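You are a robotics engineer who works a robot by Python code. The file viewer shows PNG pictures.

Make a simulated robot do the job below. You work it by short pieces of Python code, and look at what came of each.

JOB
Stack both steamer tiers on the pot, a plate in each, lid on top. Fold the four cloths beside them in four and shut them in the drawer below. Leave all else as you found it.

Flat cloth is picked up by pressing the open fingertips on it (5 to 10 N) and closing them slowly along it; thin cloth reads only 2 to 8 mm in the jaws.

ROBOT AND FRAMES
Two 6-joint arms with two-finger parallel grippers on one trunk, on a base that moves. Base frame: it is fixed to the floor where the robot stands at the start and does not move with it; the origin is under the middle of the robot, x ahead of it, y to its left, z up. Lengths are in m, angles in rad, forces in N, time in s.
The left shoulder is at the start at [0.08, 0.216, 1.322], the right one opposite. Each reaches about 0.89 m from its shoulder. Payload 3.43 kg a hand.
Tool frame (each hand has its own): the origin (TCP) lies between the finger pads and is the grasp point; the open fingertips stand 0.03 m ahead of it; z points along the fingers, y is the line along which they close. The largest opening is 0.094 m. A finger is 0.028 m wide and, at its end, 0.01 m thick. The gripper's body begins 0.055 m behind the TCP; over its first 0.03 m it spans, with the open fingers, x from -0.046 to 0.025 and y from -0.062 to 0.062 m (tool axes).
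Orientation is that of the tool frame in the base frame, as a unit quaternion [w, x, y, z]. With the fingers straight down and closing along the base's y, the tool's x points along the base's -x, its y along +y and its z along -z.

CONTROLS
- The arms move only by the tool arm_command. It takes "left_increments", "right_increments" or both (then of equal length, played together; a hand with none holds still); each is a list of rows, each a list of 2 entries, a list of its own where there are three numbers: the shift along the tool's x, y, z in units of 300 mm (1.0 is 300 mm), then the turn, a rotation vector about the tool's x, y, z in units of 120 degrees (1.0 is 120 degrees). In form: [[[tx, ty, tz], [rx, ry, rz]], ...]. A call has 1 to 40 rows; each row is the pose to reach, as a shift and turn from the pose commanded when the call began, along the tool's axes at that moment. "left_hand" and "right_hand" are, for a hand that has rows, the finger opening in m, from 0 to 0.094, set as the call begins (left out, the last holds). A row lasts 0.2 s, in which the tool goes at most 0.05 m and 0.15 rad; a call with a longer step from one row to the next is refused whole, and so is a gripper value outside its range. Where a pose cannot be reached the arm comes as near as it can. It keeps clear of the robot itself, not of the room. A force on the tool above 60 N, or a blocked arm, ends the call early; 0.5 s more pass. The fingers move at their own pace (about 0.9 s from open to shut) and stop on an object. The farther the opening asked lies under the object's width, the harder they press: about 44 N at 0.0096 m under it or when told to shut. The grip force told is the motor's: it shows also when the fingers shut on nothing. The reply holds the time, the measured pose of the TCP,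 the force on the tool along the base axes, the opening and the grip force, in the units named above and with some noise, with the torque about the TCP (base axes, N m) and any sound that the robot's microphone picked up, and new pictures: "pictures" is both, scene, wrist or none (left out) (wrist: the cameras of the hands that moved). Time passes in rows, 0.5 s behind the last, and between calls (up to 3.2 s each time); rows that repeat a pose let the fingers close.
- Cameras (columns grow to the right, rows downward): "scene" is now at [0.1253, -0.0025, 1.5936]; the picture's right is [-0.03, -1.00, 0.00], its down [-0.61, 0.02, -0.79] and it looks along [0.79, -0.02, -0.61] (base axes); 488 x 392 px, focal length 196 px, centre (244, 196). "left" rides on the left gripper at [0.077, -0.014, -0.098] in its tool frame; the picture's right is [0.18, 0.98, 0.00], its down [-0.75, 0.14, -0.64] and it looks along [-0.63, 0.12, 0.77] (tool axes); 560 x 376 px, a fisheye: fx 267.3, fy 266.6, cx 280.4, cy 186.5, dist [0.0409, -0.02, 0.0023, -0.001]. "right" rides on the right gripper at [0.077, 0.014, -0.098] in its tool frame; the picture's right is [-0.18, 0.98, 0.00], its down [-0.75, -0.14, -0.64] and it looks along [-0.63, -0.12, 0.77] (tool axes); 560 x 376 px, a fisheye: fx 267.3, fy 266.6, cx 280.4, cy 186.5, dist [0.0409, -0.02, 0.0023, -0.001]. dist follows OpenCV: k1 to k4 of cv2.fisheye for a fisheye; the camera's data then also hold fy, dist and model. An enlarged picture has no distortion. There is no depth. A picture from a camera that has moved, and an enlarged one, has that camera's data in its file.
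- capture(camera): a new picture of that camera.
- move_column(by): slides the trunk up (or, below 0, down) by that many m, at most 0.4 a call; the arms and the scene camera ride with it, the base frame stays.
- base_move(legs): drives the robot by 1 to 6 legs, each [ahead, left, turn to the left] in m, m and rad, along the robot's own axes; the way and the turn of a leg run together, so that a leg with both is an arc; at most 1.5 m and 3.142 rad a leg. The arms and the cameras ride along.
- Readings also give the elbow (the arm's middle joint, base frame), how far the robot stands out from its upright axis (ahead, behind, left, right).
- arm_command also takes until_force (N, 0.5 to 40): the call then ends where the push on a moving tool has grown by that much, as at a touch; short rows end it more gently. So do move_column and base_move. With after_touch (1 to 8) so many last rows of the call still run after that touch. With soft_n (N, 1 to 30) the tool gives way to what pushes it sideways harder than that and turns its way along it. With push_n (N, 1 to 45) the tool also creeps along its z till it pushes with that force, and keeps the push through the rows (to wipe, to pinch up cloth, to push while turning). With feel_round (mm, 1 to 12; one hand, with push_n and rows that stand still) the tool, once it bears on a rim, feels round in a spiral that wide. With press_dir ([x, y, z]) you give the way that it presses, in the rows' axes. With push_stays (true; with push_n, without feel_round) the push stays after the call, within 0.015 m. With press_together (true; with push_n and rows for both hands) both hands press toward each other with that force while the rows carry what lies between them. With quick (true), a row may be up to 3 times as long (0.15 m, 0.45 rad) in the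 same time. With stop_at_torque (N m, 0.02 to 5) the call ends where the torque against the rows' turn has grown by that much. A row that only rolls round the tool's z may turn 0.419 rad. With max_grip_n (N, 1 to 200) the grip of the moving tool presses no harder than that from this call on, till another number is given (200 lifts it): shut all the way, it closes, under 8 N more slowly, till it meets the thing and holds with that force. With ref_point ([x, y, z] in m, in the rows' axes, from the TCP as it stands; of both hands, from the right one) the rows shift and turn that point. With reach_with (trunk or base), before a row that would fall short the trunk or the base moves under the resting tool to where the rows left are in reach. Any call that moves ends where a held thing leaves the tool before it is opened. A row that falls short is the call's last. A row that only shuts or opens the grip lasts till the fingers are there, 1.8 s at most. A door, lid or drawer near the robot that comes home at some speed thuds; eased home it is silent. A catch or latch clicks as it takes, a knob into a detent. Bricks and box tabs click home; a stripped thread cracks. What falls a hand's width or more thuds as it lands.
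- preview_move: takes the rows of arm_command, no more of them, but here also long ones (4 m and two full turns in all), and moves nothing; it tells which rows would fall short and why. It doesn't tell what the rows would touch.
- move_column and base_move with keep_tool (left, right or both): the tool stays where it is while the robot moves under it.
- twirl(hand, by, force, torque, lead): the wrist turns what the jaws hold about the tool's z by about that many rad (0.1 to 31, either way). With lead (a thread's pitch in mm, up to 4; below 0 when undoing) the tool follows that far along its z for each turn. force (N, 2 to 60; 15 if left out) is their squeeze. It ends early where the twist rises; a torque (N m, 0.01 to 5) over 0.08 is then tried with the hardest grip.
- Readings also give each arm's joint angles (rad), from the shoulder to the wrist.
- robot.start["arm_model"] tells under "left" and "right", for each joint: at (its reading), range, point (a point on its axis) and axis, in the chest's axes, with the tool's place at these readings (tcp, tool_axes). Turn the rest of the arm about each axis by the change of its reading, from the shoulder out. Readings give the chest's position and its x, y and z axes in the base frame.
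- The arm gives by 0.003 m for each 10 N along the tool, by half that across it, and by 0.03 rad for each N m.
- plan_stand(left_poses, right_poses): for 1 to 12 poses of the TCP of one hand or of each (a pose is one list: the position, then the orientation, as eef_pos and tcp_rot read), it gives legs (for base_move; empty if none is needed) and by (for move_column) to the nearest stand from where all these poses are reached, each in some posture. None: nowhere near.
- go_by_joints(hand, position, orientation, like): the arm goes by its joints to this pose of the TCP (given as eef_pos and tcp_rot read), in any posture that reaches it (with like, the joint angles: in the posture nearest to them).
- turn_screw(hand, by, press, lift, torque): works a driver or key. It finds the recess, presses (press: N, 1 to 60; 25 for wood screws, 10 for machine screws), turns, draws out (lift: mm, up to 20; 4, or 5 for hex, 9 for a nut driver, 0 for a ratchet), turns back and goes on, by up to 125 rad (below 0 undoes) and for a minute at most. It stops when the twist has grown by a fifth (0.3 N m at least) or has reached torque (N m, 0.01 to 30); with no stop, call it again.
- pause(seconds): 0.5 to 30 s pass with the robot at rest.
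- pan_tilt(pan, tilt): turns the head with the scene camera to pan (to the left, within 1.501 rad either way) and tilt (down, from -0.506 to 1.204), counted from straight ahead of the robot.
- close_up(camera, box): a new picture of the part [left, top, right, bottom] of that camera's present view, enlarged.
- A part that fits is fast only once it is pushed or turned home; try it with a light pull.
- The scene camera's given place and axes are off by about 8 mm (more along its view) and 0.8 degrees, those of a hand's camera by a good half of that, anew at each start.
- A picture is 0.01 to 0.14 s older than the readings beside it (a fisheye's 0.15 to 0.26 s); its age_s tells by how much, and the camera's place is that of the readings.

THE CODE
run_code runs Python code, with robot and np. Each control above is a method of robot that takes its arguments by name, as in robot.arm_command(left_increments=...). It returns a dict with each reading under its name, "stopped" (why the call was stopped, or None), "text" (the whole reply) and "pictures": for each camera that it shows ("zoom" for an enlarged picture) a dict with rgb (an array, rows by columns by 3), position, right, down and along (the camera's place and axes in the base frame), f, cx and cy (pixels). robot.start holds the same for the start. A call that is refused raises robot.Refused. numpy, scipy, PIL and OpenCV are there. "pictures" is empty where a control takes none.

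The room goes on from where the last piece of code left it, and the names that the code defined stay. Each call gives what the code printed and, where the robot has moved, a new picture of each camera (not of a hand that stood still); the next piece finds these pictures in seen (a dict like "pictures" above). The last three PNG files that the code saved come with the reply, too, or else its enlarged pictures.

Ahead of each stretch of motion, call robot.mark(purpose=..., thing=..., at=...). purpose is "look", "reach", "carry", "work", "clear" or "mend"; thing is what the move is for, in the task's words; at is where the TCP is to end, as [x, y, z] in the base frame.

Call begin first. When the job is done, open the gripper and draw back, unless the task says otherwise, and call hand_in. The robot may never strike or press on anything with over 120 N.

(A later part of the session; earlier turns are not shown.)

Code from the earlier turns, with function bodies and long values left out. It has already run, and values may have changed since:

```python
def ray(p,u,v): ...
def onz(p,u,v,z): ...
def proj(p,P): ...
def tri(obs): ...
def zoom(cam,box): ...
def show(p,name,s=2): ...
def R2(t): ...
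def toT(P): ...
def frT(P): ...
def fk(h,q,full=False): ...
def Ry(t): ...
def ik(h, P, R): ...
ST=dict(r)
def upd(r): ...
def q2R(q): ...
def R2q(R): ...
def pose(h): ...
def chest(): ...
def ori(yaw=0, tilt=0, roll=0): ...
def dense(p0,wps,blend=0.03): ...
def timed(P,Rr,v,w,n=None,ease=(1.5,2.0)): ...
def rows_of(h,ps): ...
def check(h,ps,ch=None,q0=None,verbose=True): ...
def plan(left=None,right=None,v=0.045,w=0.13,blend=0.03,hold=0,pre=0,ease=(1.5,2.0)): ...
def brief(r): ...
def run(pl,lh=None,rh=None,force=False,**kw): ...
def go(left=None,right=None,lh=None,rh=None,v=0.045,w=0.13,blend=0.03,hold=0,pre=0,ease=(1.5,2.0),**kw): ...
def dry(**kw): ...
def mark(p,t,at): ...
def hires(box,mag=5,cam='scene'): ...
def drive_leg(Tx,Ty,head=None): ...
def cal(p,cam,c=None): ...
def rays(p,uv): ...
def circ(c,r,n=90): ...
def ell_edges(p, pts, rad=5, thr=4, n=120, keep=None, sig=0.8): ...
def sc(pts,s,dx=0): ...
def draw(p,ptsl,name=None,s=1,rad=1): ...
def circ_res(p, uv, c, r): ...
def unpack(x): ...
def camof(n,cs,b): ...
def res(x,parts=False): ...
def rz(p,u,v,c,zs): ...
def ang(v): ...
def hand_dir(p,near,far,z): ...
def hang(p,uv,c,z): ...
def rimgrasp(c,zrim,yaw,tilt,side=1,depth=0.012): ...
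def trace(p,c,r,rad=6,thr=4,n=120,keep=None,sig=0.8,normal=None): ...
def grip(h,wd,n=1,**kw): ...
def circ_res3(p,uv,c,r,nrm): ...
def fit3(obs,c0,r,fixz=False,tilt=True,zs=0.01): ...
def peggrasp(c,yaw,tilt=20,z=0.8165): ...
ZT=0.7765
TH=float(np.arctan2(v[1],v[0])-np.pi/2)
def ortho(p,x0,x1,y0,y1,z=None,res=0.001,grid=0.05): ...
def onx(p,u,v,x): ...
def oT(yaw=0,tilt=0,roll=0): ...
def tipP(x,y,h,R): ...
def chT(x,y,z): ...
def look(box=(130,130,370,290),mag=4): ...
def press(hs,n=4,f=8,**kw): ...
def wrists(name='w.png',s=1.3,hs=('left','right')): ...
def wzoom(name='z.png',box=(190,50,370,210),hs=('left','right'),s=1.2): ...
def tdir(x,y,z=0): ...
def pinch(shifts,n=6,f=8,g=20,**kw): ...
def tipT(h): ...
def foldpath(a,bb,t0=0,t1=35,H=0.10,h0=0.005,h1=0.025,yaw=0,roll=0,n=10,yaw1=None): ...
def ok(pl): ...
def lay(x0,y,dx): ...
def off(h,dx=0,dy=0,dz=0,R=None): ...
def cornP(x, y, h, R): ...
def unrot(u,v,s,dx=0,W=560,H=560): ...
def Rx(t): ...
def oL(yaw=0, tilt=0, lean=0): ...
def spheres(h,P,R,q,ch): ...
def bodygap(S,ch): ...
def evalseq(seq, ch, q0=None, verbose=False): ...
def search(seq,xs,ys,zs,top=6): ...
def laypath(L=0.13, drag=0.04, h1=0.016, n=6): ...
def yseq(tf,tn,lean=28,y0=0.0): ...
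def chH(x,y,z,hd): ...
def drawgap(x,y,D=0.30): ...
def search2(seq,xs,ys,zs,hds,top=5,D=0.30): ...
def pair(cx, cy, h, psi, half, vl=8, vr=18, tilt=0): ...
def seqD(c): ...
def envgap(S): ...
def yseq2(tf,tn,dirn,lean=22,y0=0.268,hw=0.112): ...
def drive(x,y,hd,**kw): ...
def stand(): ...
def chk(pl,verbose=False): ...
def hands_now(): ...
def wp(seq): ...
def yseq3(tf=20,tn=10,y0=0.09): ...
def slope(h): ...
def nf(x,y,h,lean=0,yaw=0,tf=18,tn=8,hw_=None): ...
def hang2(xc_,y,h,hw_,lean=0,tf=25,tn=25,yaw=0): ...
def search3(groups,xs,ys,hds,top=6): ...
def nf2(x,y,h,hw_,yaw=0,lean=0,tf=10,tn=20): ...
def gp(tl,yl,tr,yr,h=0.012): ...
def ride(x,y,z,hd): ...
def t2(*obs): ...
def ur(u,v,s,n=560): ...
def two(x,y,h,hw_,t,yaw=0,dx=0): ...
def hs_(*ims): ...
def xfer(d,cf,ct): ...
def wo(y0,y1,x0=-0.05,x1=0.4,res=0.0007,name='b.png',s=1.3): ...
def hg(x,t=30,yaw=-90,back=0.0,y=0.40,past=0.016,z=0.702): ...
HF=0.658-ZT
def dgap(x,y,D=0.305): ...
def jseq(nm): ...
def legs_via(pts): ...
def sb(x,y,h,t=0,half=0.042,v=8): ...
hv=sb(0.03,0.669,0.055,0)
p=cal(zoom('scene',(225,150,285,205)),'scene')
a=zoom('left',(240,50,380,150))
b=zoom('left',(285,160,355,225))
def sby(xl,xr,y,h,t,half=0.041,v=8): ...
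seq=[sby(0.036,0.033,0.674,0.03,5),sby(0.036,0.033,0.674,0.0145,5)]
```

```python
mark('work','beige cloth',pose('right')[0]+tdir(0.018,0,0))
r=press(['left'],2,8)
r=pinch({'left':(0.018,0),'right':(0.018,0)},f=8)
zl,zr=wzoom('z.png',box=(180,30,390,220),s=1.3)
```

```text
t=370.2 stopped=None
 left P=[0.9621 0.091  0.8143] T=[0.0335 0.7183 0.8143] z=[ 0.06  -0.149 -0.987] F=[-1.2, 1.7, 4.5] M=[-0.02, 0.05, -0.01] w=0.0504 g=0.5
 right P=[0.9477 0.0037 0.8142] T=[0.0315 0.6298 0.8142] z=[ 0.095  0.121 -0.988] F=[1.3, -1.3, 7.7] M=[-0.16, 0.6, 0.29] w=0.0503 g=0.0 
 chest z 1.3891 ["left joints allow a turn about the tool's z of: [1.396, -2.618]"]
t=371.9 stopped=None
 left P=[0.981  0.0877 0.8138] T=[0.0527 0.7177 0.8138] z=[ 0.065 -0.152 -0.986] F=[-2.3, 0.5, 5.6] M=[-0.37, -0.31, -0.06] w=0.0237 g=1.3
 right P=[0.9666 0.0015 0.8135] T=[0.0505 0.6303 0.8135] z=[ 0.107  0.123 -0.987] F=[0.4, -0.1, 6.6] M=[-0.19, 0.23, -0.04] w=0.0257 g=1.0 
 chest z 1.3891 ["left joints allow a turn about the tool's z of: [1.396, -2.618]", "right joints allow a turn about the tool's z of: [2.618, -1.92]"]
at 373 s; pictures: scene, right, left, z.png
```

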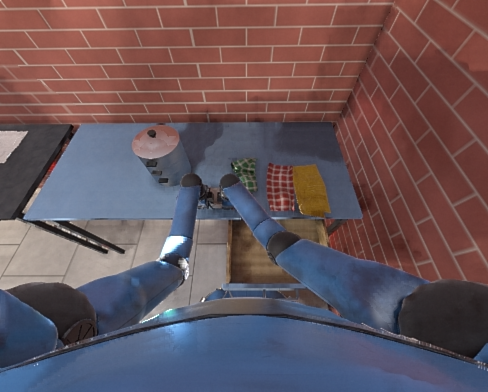

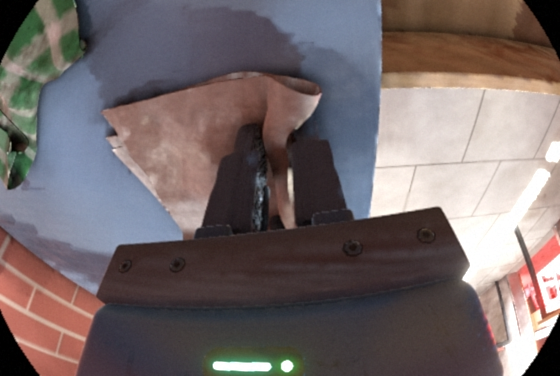

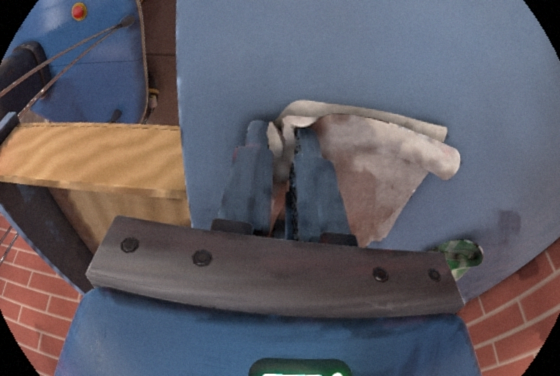

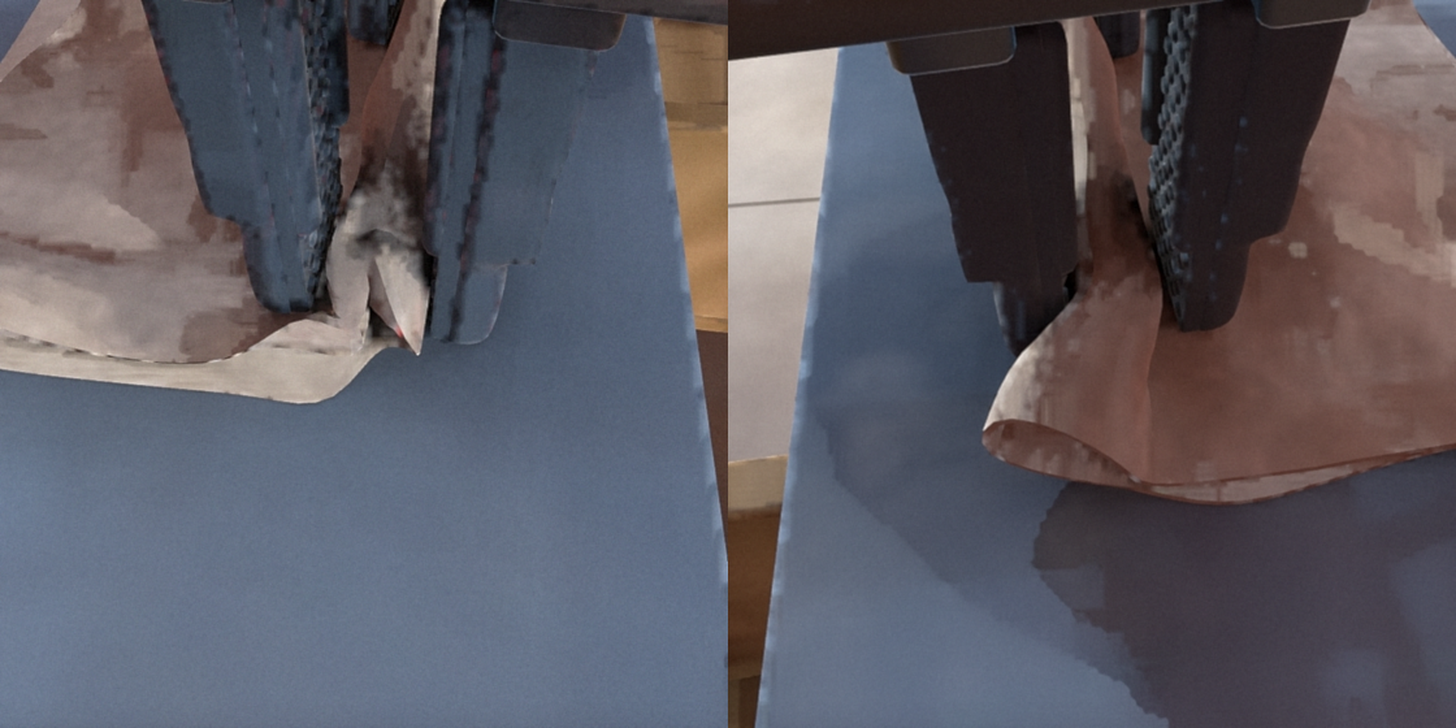

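```python
r=pinch({'left':(0,0),'right':(0,0)},n=2,f=7)
zl,zr=wzoom('z.png',box=(180,30,390,220),s=1.3)
```

```text
t=373.4 stopped=None
 left P=[0.9806 0.0877 0.8144] T=[0.0523 0.7176 0.8144] z=[ 0.066 -0.153 -0.986] F=[1.4, -0.4, 6.4] M=[-0.19, 0.03, -0.09] w=0.0039 g=37.5
 right P=[0.966  0.0021 0.8141] T=[0.0499 0.6308 0.8141] z=[ 0.117  0.126 -0.985] F=[0.2, 3.1, 8.3] M=[-0.23, 0.33, -0.03] w=0.0042 g=24.3 
 chest z 1.3891 ["left joints allow a turn about the tool's z of: [1.396, -2.618]", "right joints allow a turn about the tool's z of: [2.618, -1.92]"]
at 373 s; pictures: scene, right, left, z.png
```

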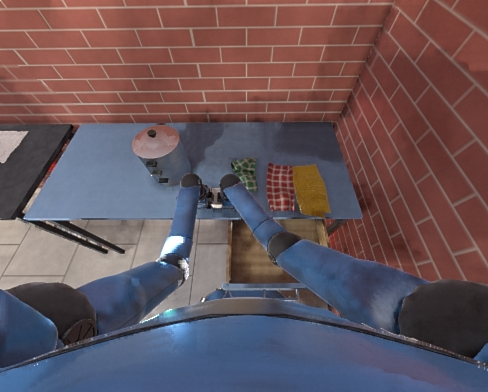

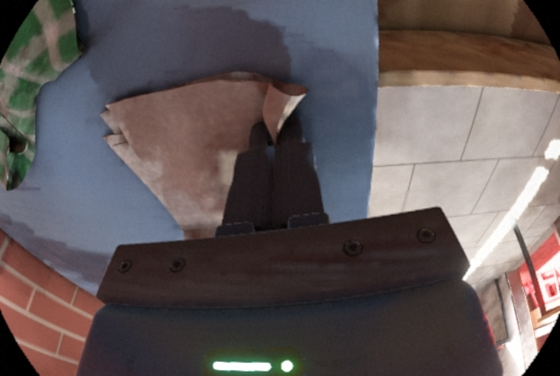

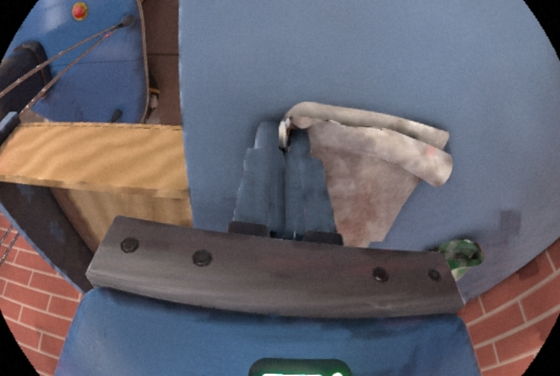

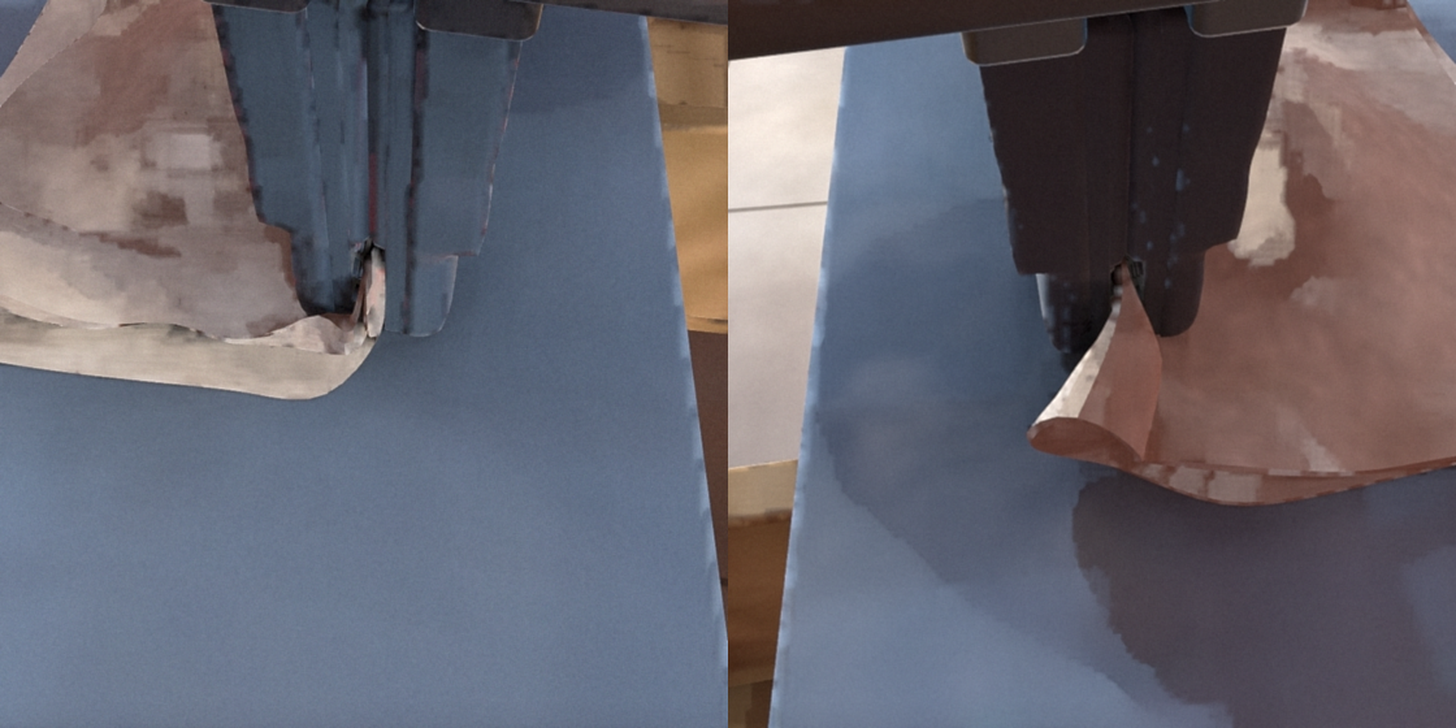

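```python
hf=0.041
seq=[sb(0.052,0.674,0.05,8,hf),sb(0.055,0.665,0.125,16,hf),sb(0.02,0.60,0.15,20,hf),sb(-0.035,0.53,0.135,18,hf),sb(-0.035,0.52,0.045,8,hf)]
mark('carry','beige cloth',sb(-0.162,0.52,HF+0.02,22)['right'][0])
r=run(ok(chk(plan(**wp(seq),v=0.026,blend=0.025,ease=(2,2.5),hold=1))),lh=0,rh=0,max_grip_n=200)
wl,wr=wrists()
p=cal(zoom('scene',(200,170,300,290)),'scene'); show(p,'b.png',2)
```

```text
joint margin, arm gap, room gap, body gap [0.317 0.012 0.087 0.028]
left rows 18 min margin 0.317 at 8, max joint step 0.10 end q [-0.46  0.06  0.    1.7   0.07 -1.58 -1.12]
right rows 18 min margin 0.319 at 11, max joint step 0.12 end q [-0.33  0.01  0.    1.76  0.09 -1.59 -1.23]
t=377.4 stopped=None
 left P=[ 0.8686 -0.0519  0.8482] T=[-0.039   0.5637  0.8482] z=[ 0.114 -0.157 -0.981] F=[-0.1, -4.5, 3.0] M=[-0.04, -0.03, -0.09] w=0.0036 g=44.5
 right P=[ 0.8567 -0.1397  0.8495] T=[-0.0384  0.4751  0.8495] z=[ 0.149  0.123 -0.981] F=[0.2, 6.6, 1.0] M=[-0.11, 0.09, 0.12] w=0.0035 g=44.0 
 chest z 1.3891 ["left joints allow a turn about the tool's z of: [1.745, -4.014]", "right joints allow a turn about the tool's z of: [2.618, -1.745]"]
at 380 s; pictures: scene, right, left, w.png, b.png
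```

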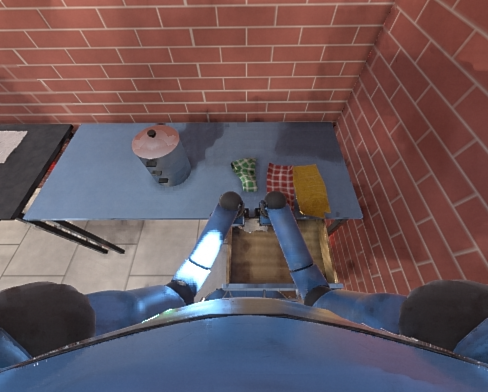

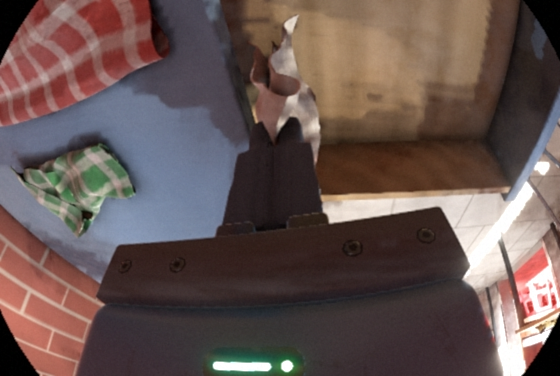

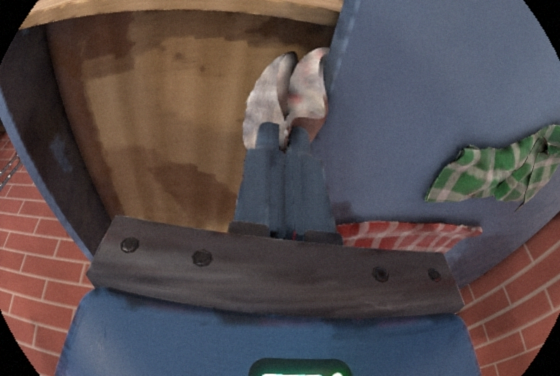

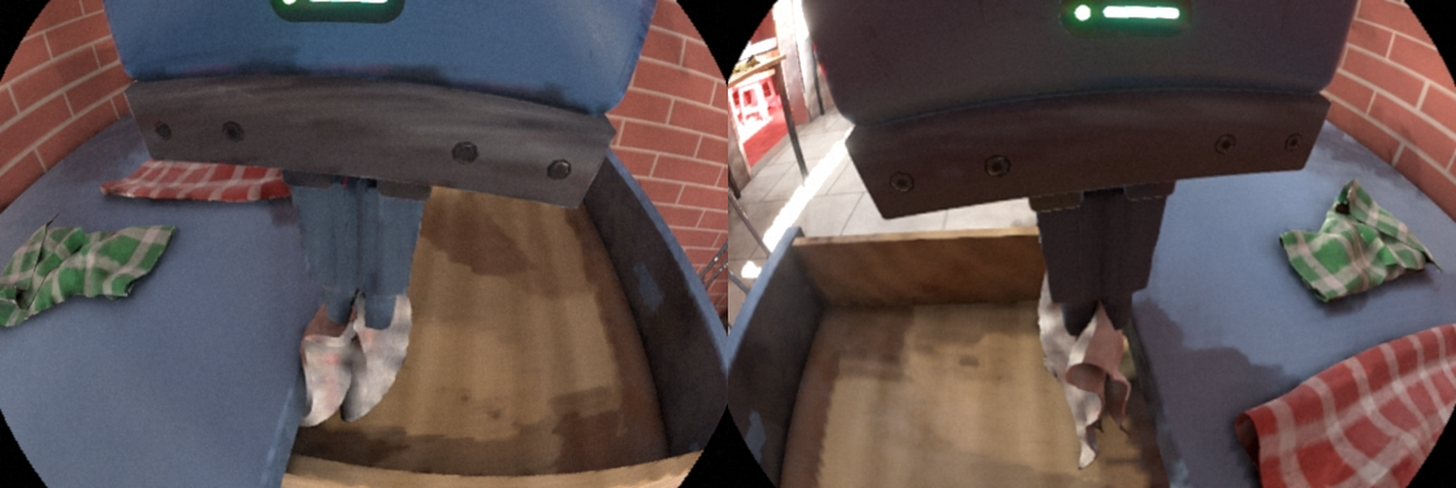

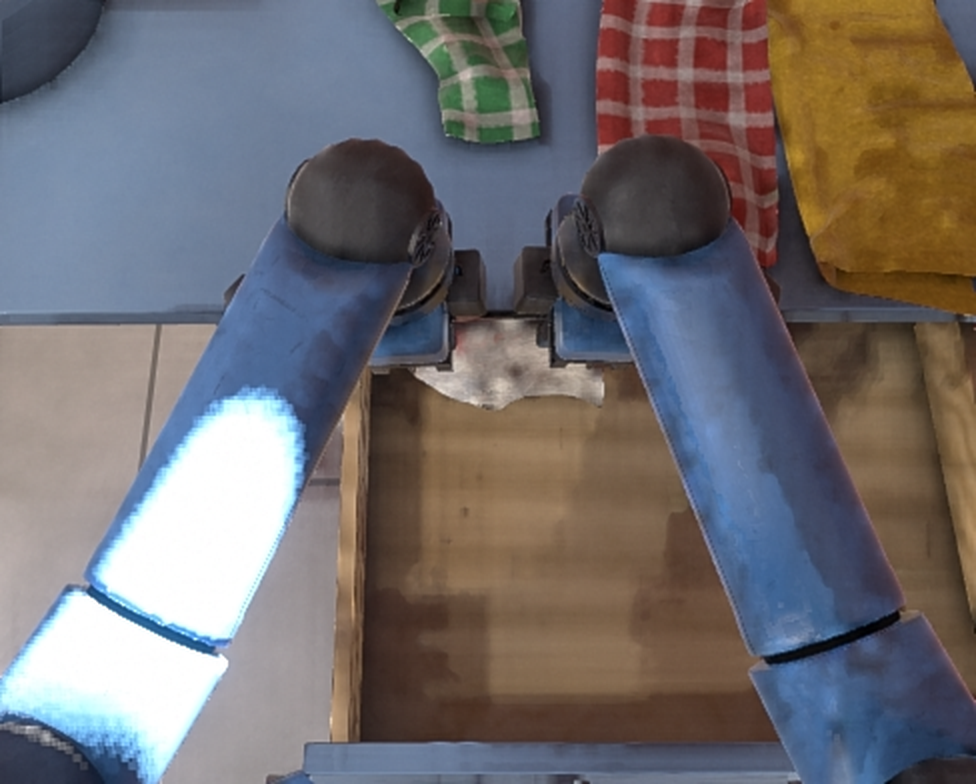

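```python
def urw(u,v,s=1.3): return (559-u/s,375-v/s)
t2((wl,*urw(668,460),1),(wr,*urw(100,308),1))
for u,v in [(150,305),(220,303),(290,303)]:
    d=ray(wr,*urw(u,v)); o=toT(wr['position']); dT=R2(-TH)@d; s=(0.619-o[1])/dT[1]; print(np.round(o+s*dT,3))
for u,v in [(640,330),(660,400),(610,250)]:
    d=ray(wl,*urw(u,v)); o=toT(wl['position']); dT=R2(-TH)@d; s=(-0.283-o[0])/dT[0]; print(np.round(o+s*dT,3))
zl,zr=wzoom('z.png',box=(190,0,390,190),s=1.3)
```

```text
[-0.2717  0.6066 -0.1082] [0.0012 0.0012]
[-0.217  0.619  0.657]
[-0.139  0.619  0.657]
[-0.066  0.619  0.652]
[-0.283  0.47   0.663]
[-0.283  0.548  0.662]
[-0.283  0.355  0.666]
at 380 s; pictures: z.png
```

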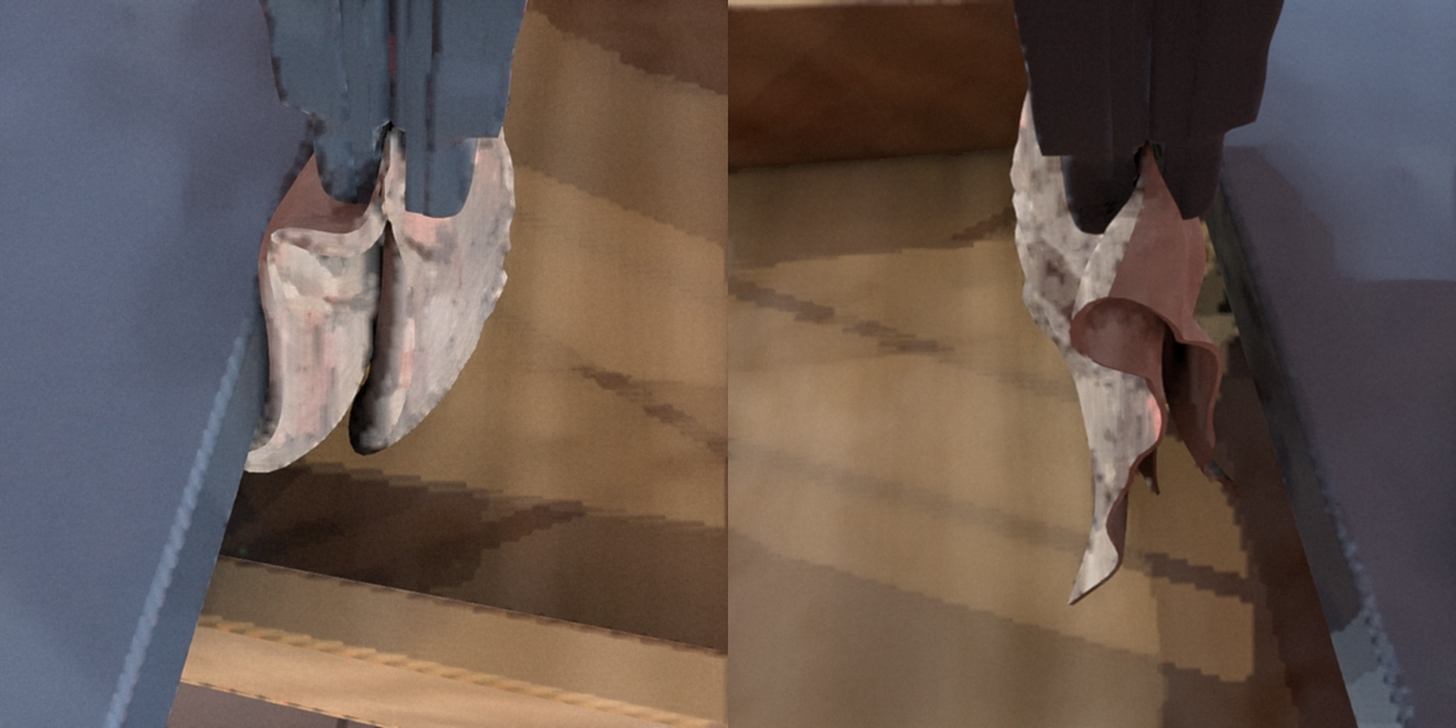

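```python
HF=0.661-ZT
def layseq(y,hf,z0=0.0,L=0.115,xe=-0.165):
    h0=HF+z0
    return [sb(-0.032,y,h0+L+0.018,6,hf),sb(-0.055,y,h0+L-0.008,8,hf),sb(-0.105,y,h0+0.5*L+0.006,14,hf),sb(xe+0.017,y,h0+0.034,21,hf),sb(xe,y,h0+0.023,24,hf)]
seq=layseq(0.52,hf)
r=run(ok(chk(plan(**wp(seq),v=0.018,blend=0.015,ease=(2,2.5),hold=1))))
wl,wr=wrists()
p=look(box=(200,180,320,300),mag=4); show(ortho(p,-0.32,0.05,0.3,0.68,z=0.665,res=0.0005),'a.png',1)
```

```text
joint margin, arm gap, room gap, body gap [0.421 0.013 0.072 0.015]
left rows 15 min margin 0.445 at 0, max joint step 0.09 end q [-0.85 -0.3   0.    1.55 -0.28 -0.89 -0.62]
right rows 15 min margin 0.421 at 0, max joint step 0.09 end q [-0.68 -0.38  0.    1.61 -0.2  -0.83 -0.81]
t=383.2 stopped=None
 left P=[ 0.7329 -0.0324  0.7113] T=[-0.1761  0.5639  0.7113] z=[ 0.378 -0.197 -0.905] F=[1.5, -7.5, 0.8] M=[-0.23, 0.38, -0.09] w=0.0036 g=44.2
 right P=[ 0.72   -0.1206  0.7114] T=[-0.1764  0.4747  0.7114] z=[ 0.421  0.084 -0.903] F=[5.0, 7.9, 0.9] M=[0.28, 0.65, 0.17] w=0.0035 g=44.2 
 chest z 1.3891 ["left joints allow a turn about the tool's z of: [2.269, -3.491]", "right joints allow a turn about the tool's z of: [3.84, -2.094]"]
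at 383 s; pictures: scene, right, left, w.png, a.png
```

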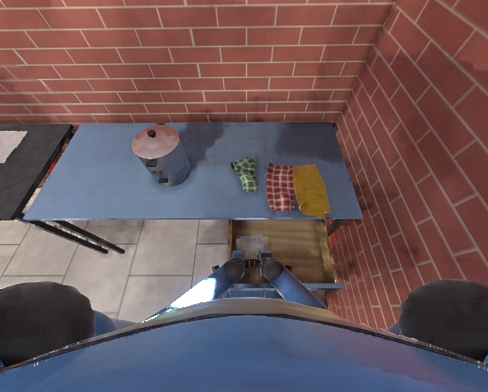

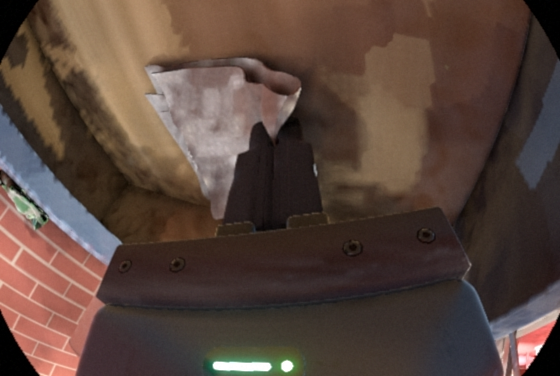

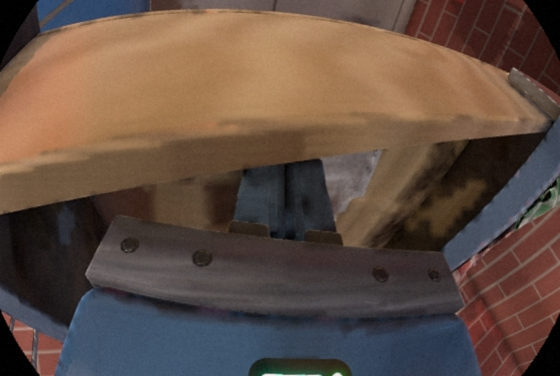

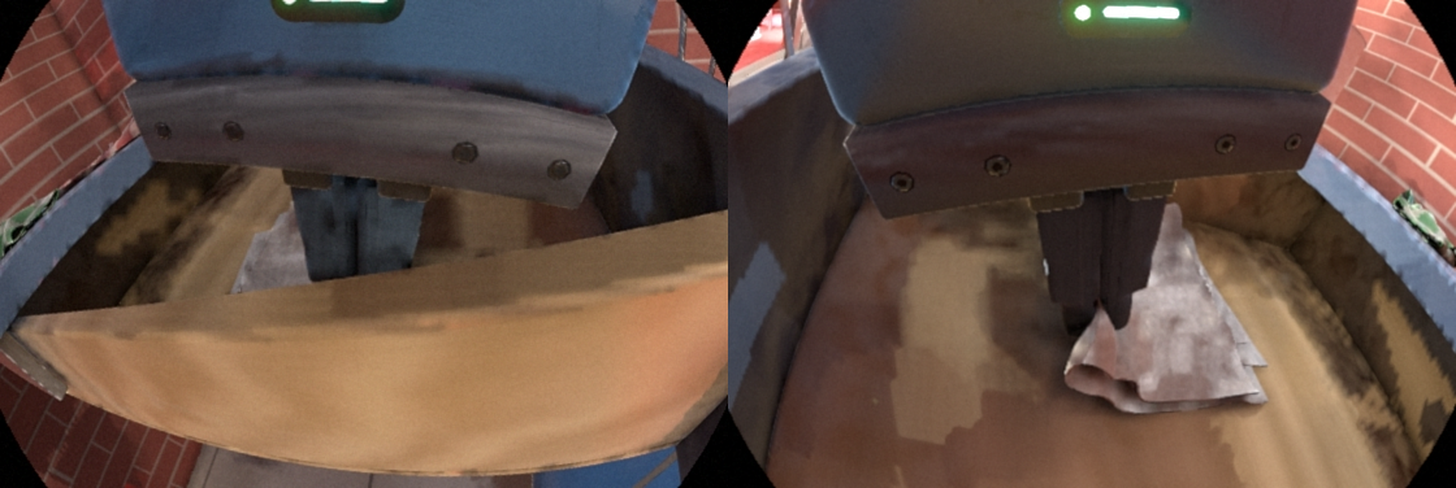

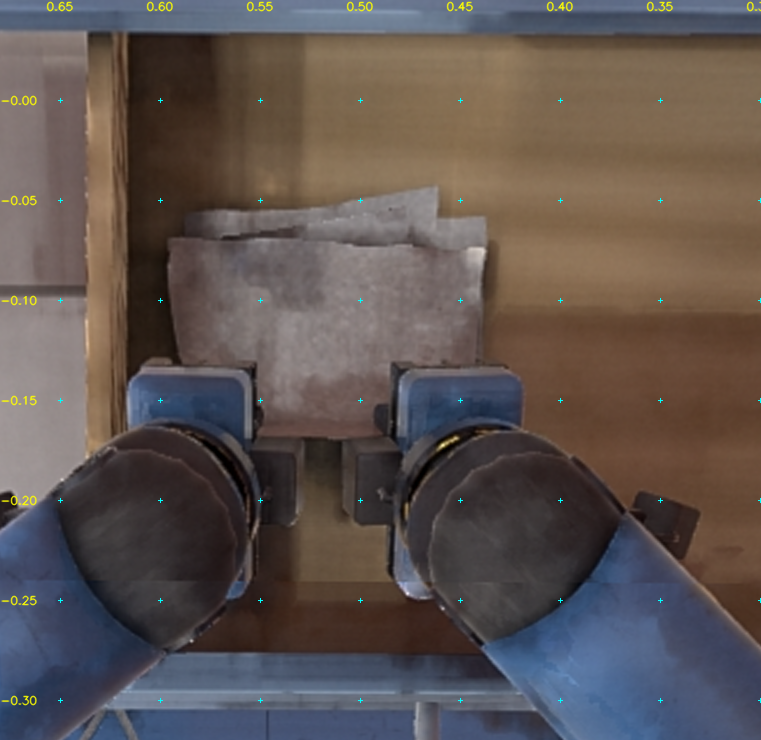

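```python
def relseq(y,hf,z0=0.0,xe=-0.165):
    h0=HF+z0
    return [sb(xe-0.010,y,h0+0.038,24,hf),sb(xe-0.026,y,h0+0.062,22,hf),sb(xe-0.02,y,h0+0.12,16,hf)]
seq=relseq(0.52,hf)+[sb(-0.06,0.52,0.07,12,0.042)]
mark('clear','beige cloth',seq[-1]['right'][0])
r=run(ok(chk(plan(**wp(seq),v=0.025,blend=0.012,ease=(2.5,2),pre=3))),lh=0.022,rh=0.022)
wl,wr=wrists()
p=look(box=(200,180,320,300),mag=4); show(ortho(p,-0.32,0.05,0.3,0.68,z=0.665,res=0.0005),'a.png',1)
```

```text
joint margin, arm gap, room gap, body gap [0.405 0.014 0.143 0.008]
left rows 16 min margin 0.412 at 15, max joint step 0.10 end q [-0.51 -0.04  0.    1.88  0.02 -1.59 -1.08]
right rows 16 min margin 0.405 at 15, max joint step 0.11 end q [-0.37 -0.1   0.    1.94  0.05 -1.6  -1.2 ]
t=388.1 stopped=None
 left P=[ 0.8412 -0.043   0.8748] T=[-0.0673  0.5686  0.8748] z=[ 0.187 -0.164 -0.969] F=[0.8, 1.6, 0.6] M=[-0.2, 0.15, -0.09] w=0.0217 g=0.1
 right P=[ 0.8291 -0.1382  0.8749] T=[-0.0659  0.4727  0.8749] z=[ 0.22   0.101 -0.97 ] F=[1.1, 2.8, -3.1] M=[-0.51, 0.17, -0.07] w=0.0225 g=0.0 
 chest z 1.3891 ["left joints allow a turn about the tool's z of: [1.92, -4.014]", "right joints allow a turn about the tool's z of: [4.189, -1.745]"]
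at 388 s; pictures: scene, right, left, w.png, a.png
```

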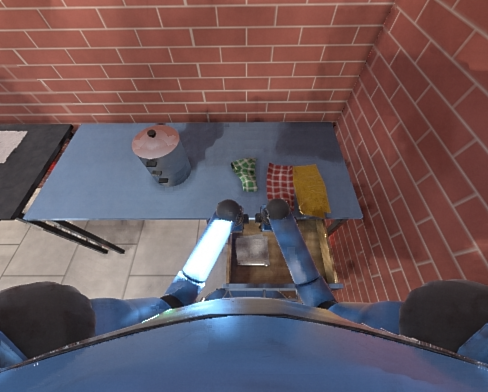

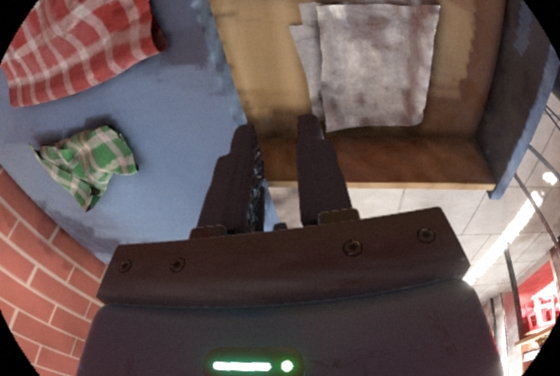

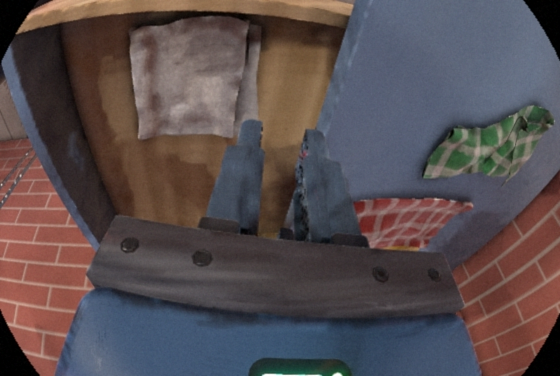

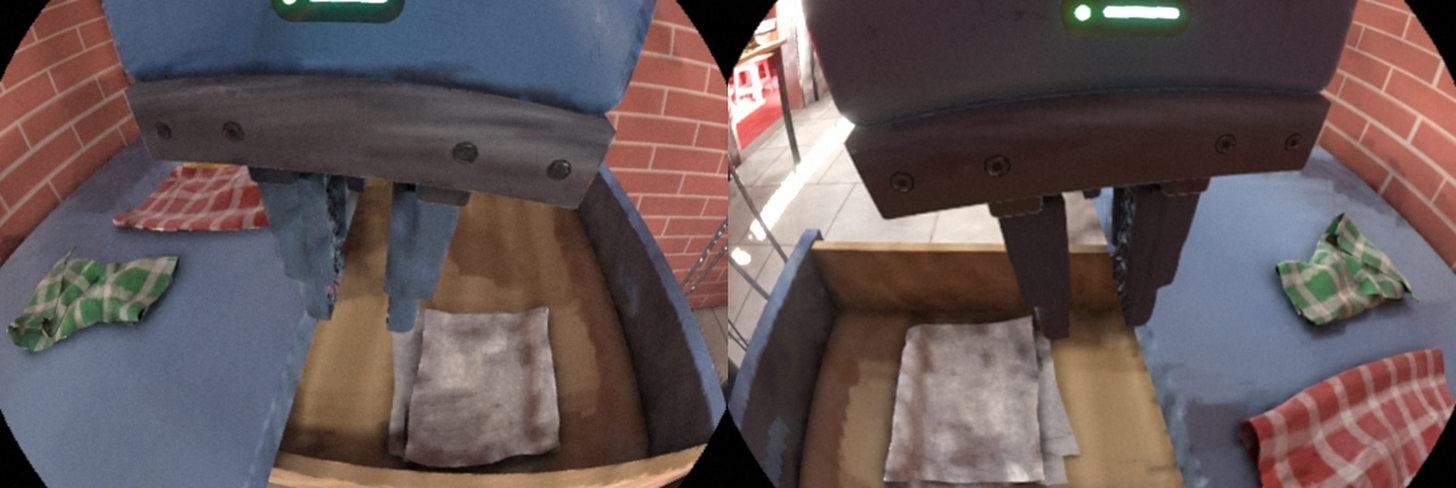

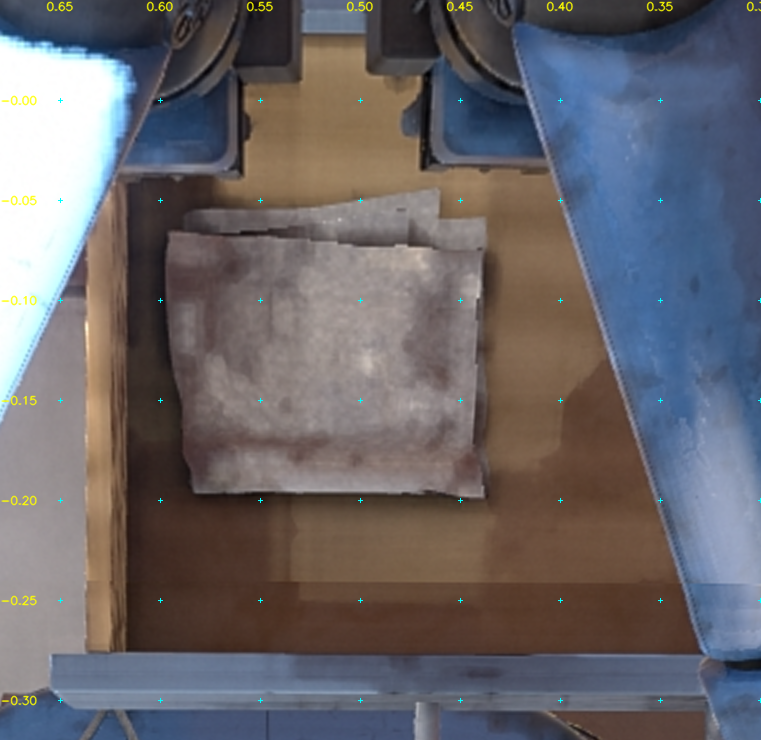

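```python
zl=cal(zoom('left',(115,0,275,150)),'left'); zr=cal(zoom('right',(290,0,460,140)),'right'); show(hs_(np.rot90(zl['rgb'],2),np.rot90(zr['rgb'],2)),'z.png',1.3)
p=look(box=(255,150,345,230),mag=6); show(ortho(p,-0.04,0.36,0.1,0.48,res=0.00045,grid=0.025),'a.png',1)
print(t2((wl,*urw(549,307),1),(wr,*urw(885-728,480),1)))
print(t2((wl,*urw(558,448),1),(wr,*urw(910-728,325),1)))
print(t2((wl,*urw(424,310),1),(wr,*urw(1043-728,481),1)))
```

```text
[-0.2005  0.4372 -0.1108] [0.0023 0.0023]
[-0.2005  0.4372 -0.1108]
[-0.1887  0.5865 -0.1024] [0.0006 0.0006]
[-0.1887  0.5865 -0.1024]
[-0.0706  0.4365 -0.1144] [0.0006 0.0006]
[-0.0706  0.4365 -0.1144]
at 388 s; pictures: z.png, a.png
```

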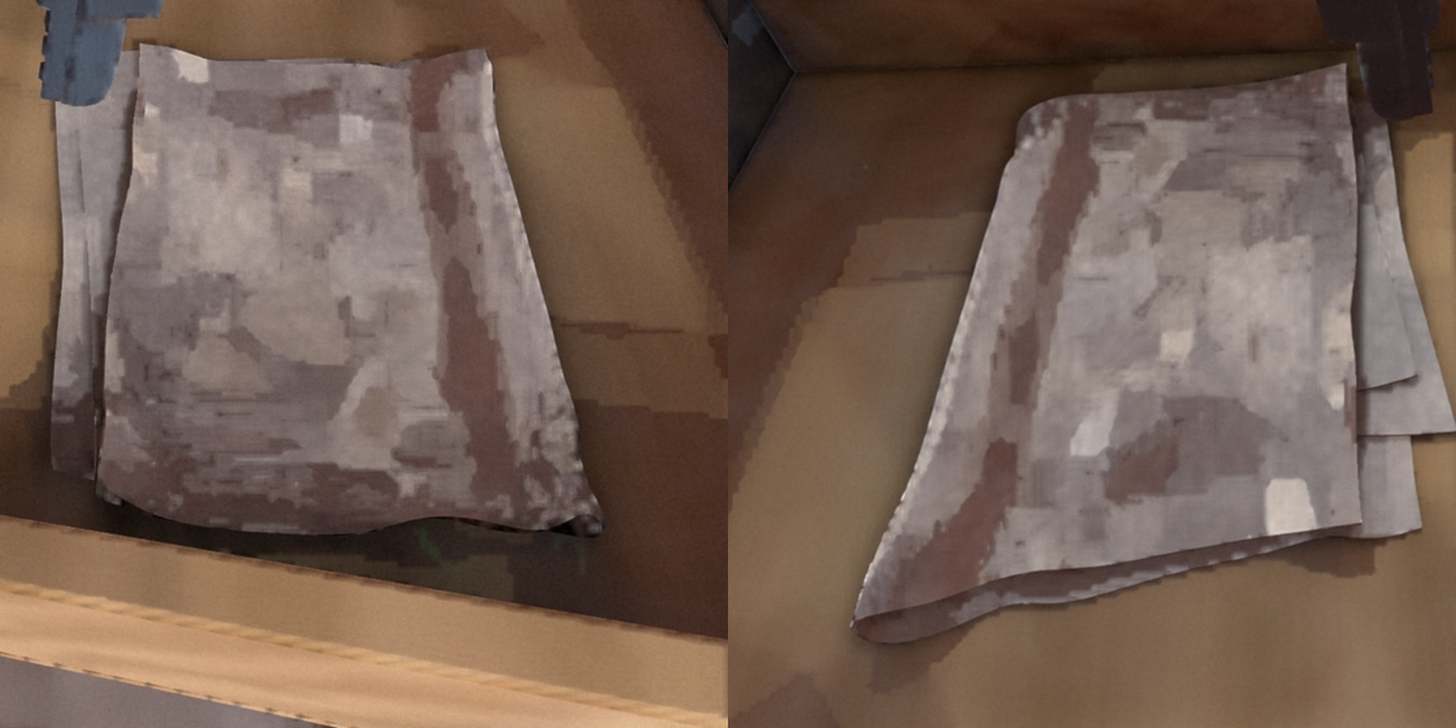

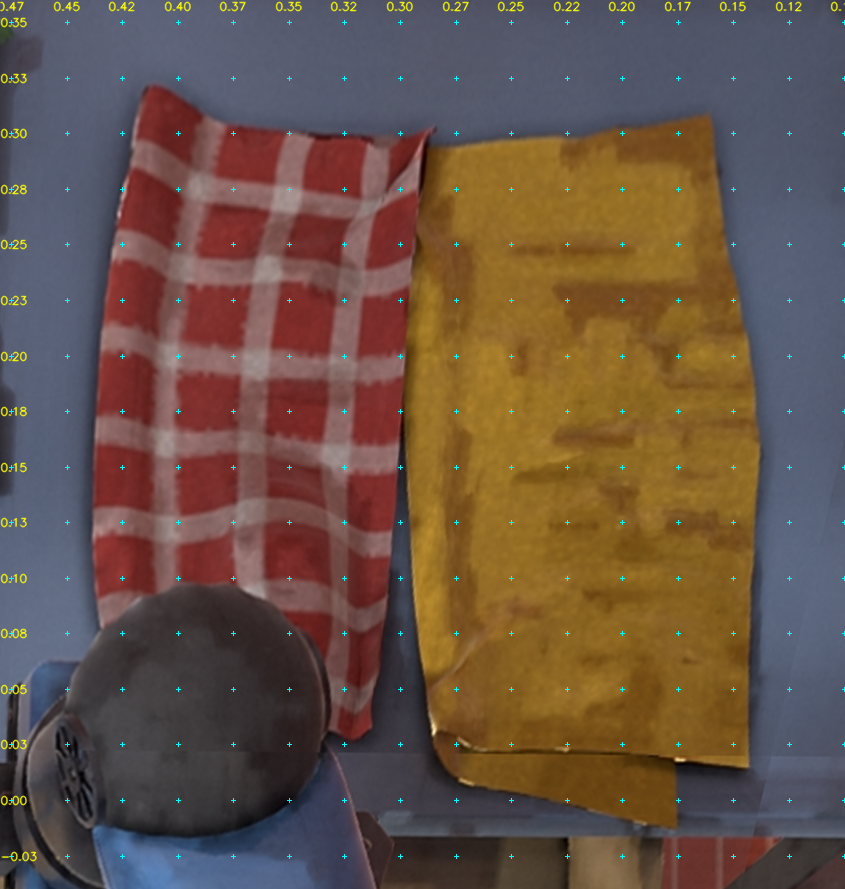

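```python
SB=(-0.497,0.37,-5)
s0=stand()
for f in (0.25,0.5,0.75,1):
    q=np.array(s0)+f*(np.array(SB)-np.array(s0)); d,c=ride(q[0],q[1],1.389,q[2]); print(np.round(q,2),round(dgap(q[0],q[1]),3),np.round(evalseq([d],c),3))
print(ST.get('stands out'))
mark('reach','red cloth',sb(0.167,0.374,0.006)['right'][0])
r=upd(robot.base_move(legs=legs_via([(-0.50,0.48,-1.5),SB]))); print(r['stopped'],stand())
sx,sy,sh=stand()
for z in (1.26,1.275,1.29,1.305): print(z,np.round(evalseq([sb(0.167,0.374,0.004,0,0.041),sb(0.167,0.374,0.03,0,0.041)],chH(sx,sy,z,sh)),3),np.round(evalseq([sb(0.155,0.229,0.004,0,0.041),sb(0.155,0.229,0.03,0,0.041)],chH(sx,sy,z,sh)),3))
```

```text
[-0.49  0.5  -1.12] 0.141 [0.401 0.019 0.157 0.044]
[-0.49  0.45 -2.41] 0.143 [0.401 0.019 0.157 0.044]
[-0.49  0.41 -3.71] 0.146 [0.401 0.019 0.158 0.044]
[-0.5   0.37 -5.  ] 0.149 [0.401 0.019 0.13  0.044]
[0.46, 0.39, 0.34, 0.35]
None [-0.5009  0.3704 -4.7491]
1.26 [0.263 0.014 0.081 0.083] [0.262 0.014 0.081 0.077]
1.275 [0.291 0.014 0.081 0.084] [0.306 0.014 0.081 0.077]
1.29 [0.123 0.014 0.081 0.085] [0.188 0.014 0.081 0.078]
1.305 [-1.     0.014  0.081  0.087] [-1.     0.014  0.081  0.08 ]
at 391 s; pictures: scene, right, left
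```

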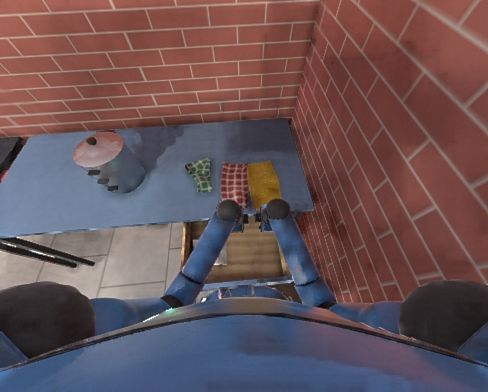

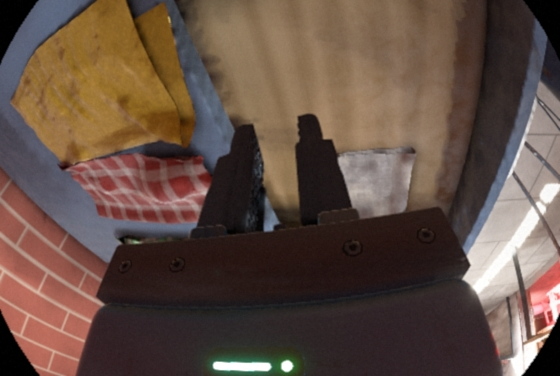

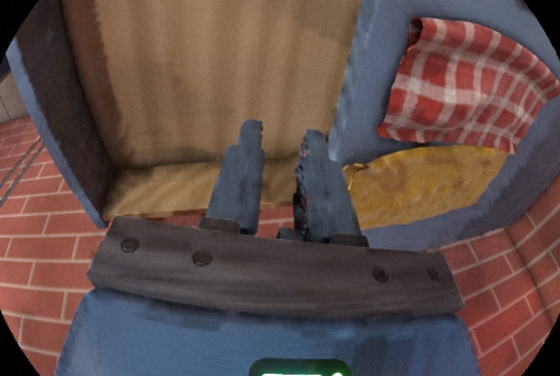

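```python
hf=0.041
seq=[sb(0.06,0.36,0.13,8,hf),sb(0.167,0.374,0.155,0,hf)]
r=run(ok(chk(plan(**wp(seq),v=0.04,blend=0.04))),lh=0.074,rh=0.074)
r=upd(robot.move_column(by=1.274-1.3891)); brief(r)
ps=wo(0.26,0.47,0,0.34,0.0004,s=1.1)
```

```text
joint margin, arm gap, room gap, body gap [0.216 0.014 0.133 0.04 ]
left rows 9 min margin 0.216 at 5, max joint step 0.18 end q [-0.14  0.7   0.    1.07  0.14 -1.74 -1.31]
right rows 9 min margin 0.269 at 4, max joint step 0.24 end q [-0.33  0.88  0.    0.74  0.14 -1.59 -1.32]
t=392.9 stopped=None
 left P=[ 1.052  -0.2235  0.9612] T=[0.1667 0.4196 0.9612] z=[-0.019 -0.136 -0.991] F=[-0.1, 1.2, -1.1] M=[-0.29, -0.05, 0.0] w=0.0740 g=0.1
 right P=[ 1.0394 -0.3124  0.9615] T=[0.1668 0.3298 0.9615] z=[ 0.021  0.137 -0.99 ] F=[1.6, 0.4, -0.2] M=[-0.08, 0.25, 0.05] w=0.0741 g=0.0 
 chest z 1.3891 ["left joints allow a turn about the tool's z of: [1.571, -2.618]", "right joints allow a turn about the tool's z of: [2.618, -1.571]"]
t=394.9 stopped=None
 left P=[ 1.0522 -0.2229  0.8466] T=[0.1669 0.4202 0.8466] z=[-0.017 -0.136 -0.991] F=[0.4, 2.2, -0.9] M=[-0.37, 0.05, -0.17] w=0.0740 g=0.1
 right P=[ 1.0399 -0.3129  0.847 ] T=[0.1673 0.3294 0.847 ] z=[ 0.022  0.138 -0.99 ] F=[1.1, 1.4, -0.8] M=[-0.04, 0.21, 0.15] w=0.0741 g=0.0 
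 chest z 1.2741
at 395 s; pictures: scene, right, left, b.png
```

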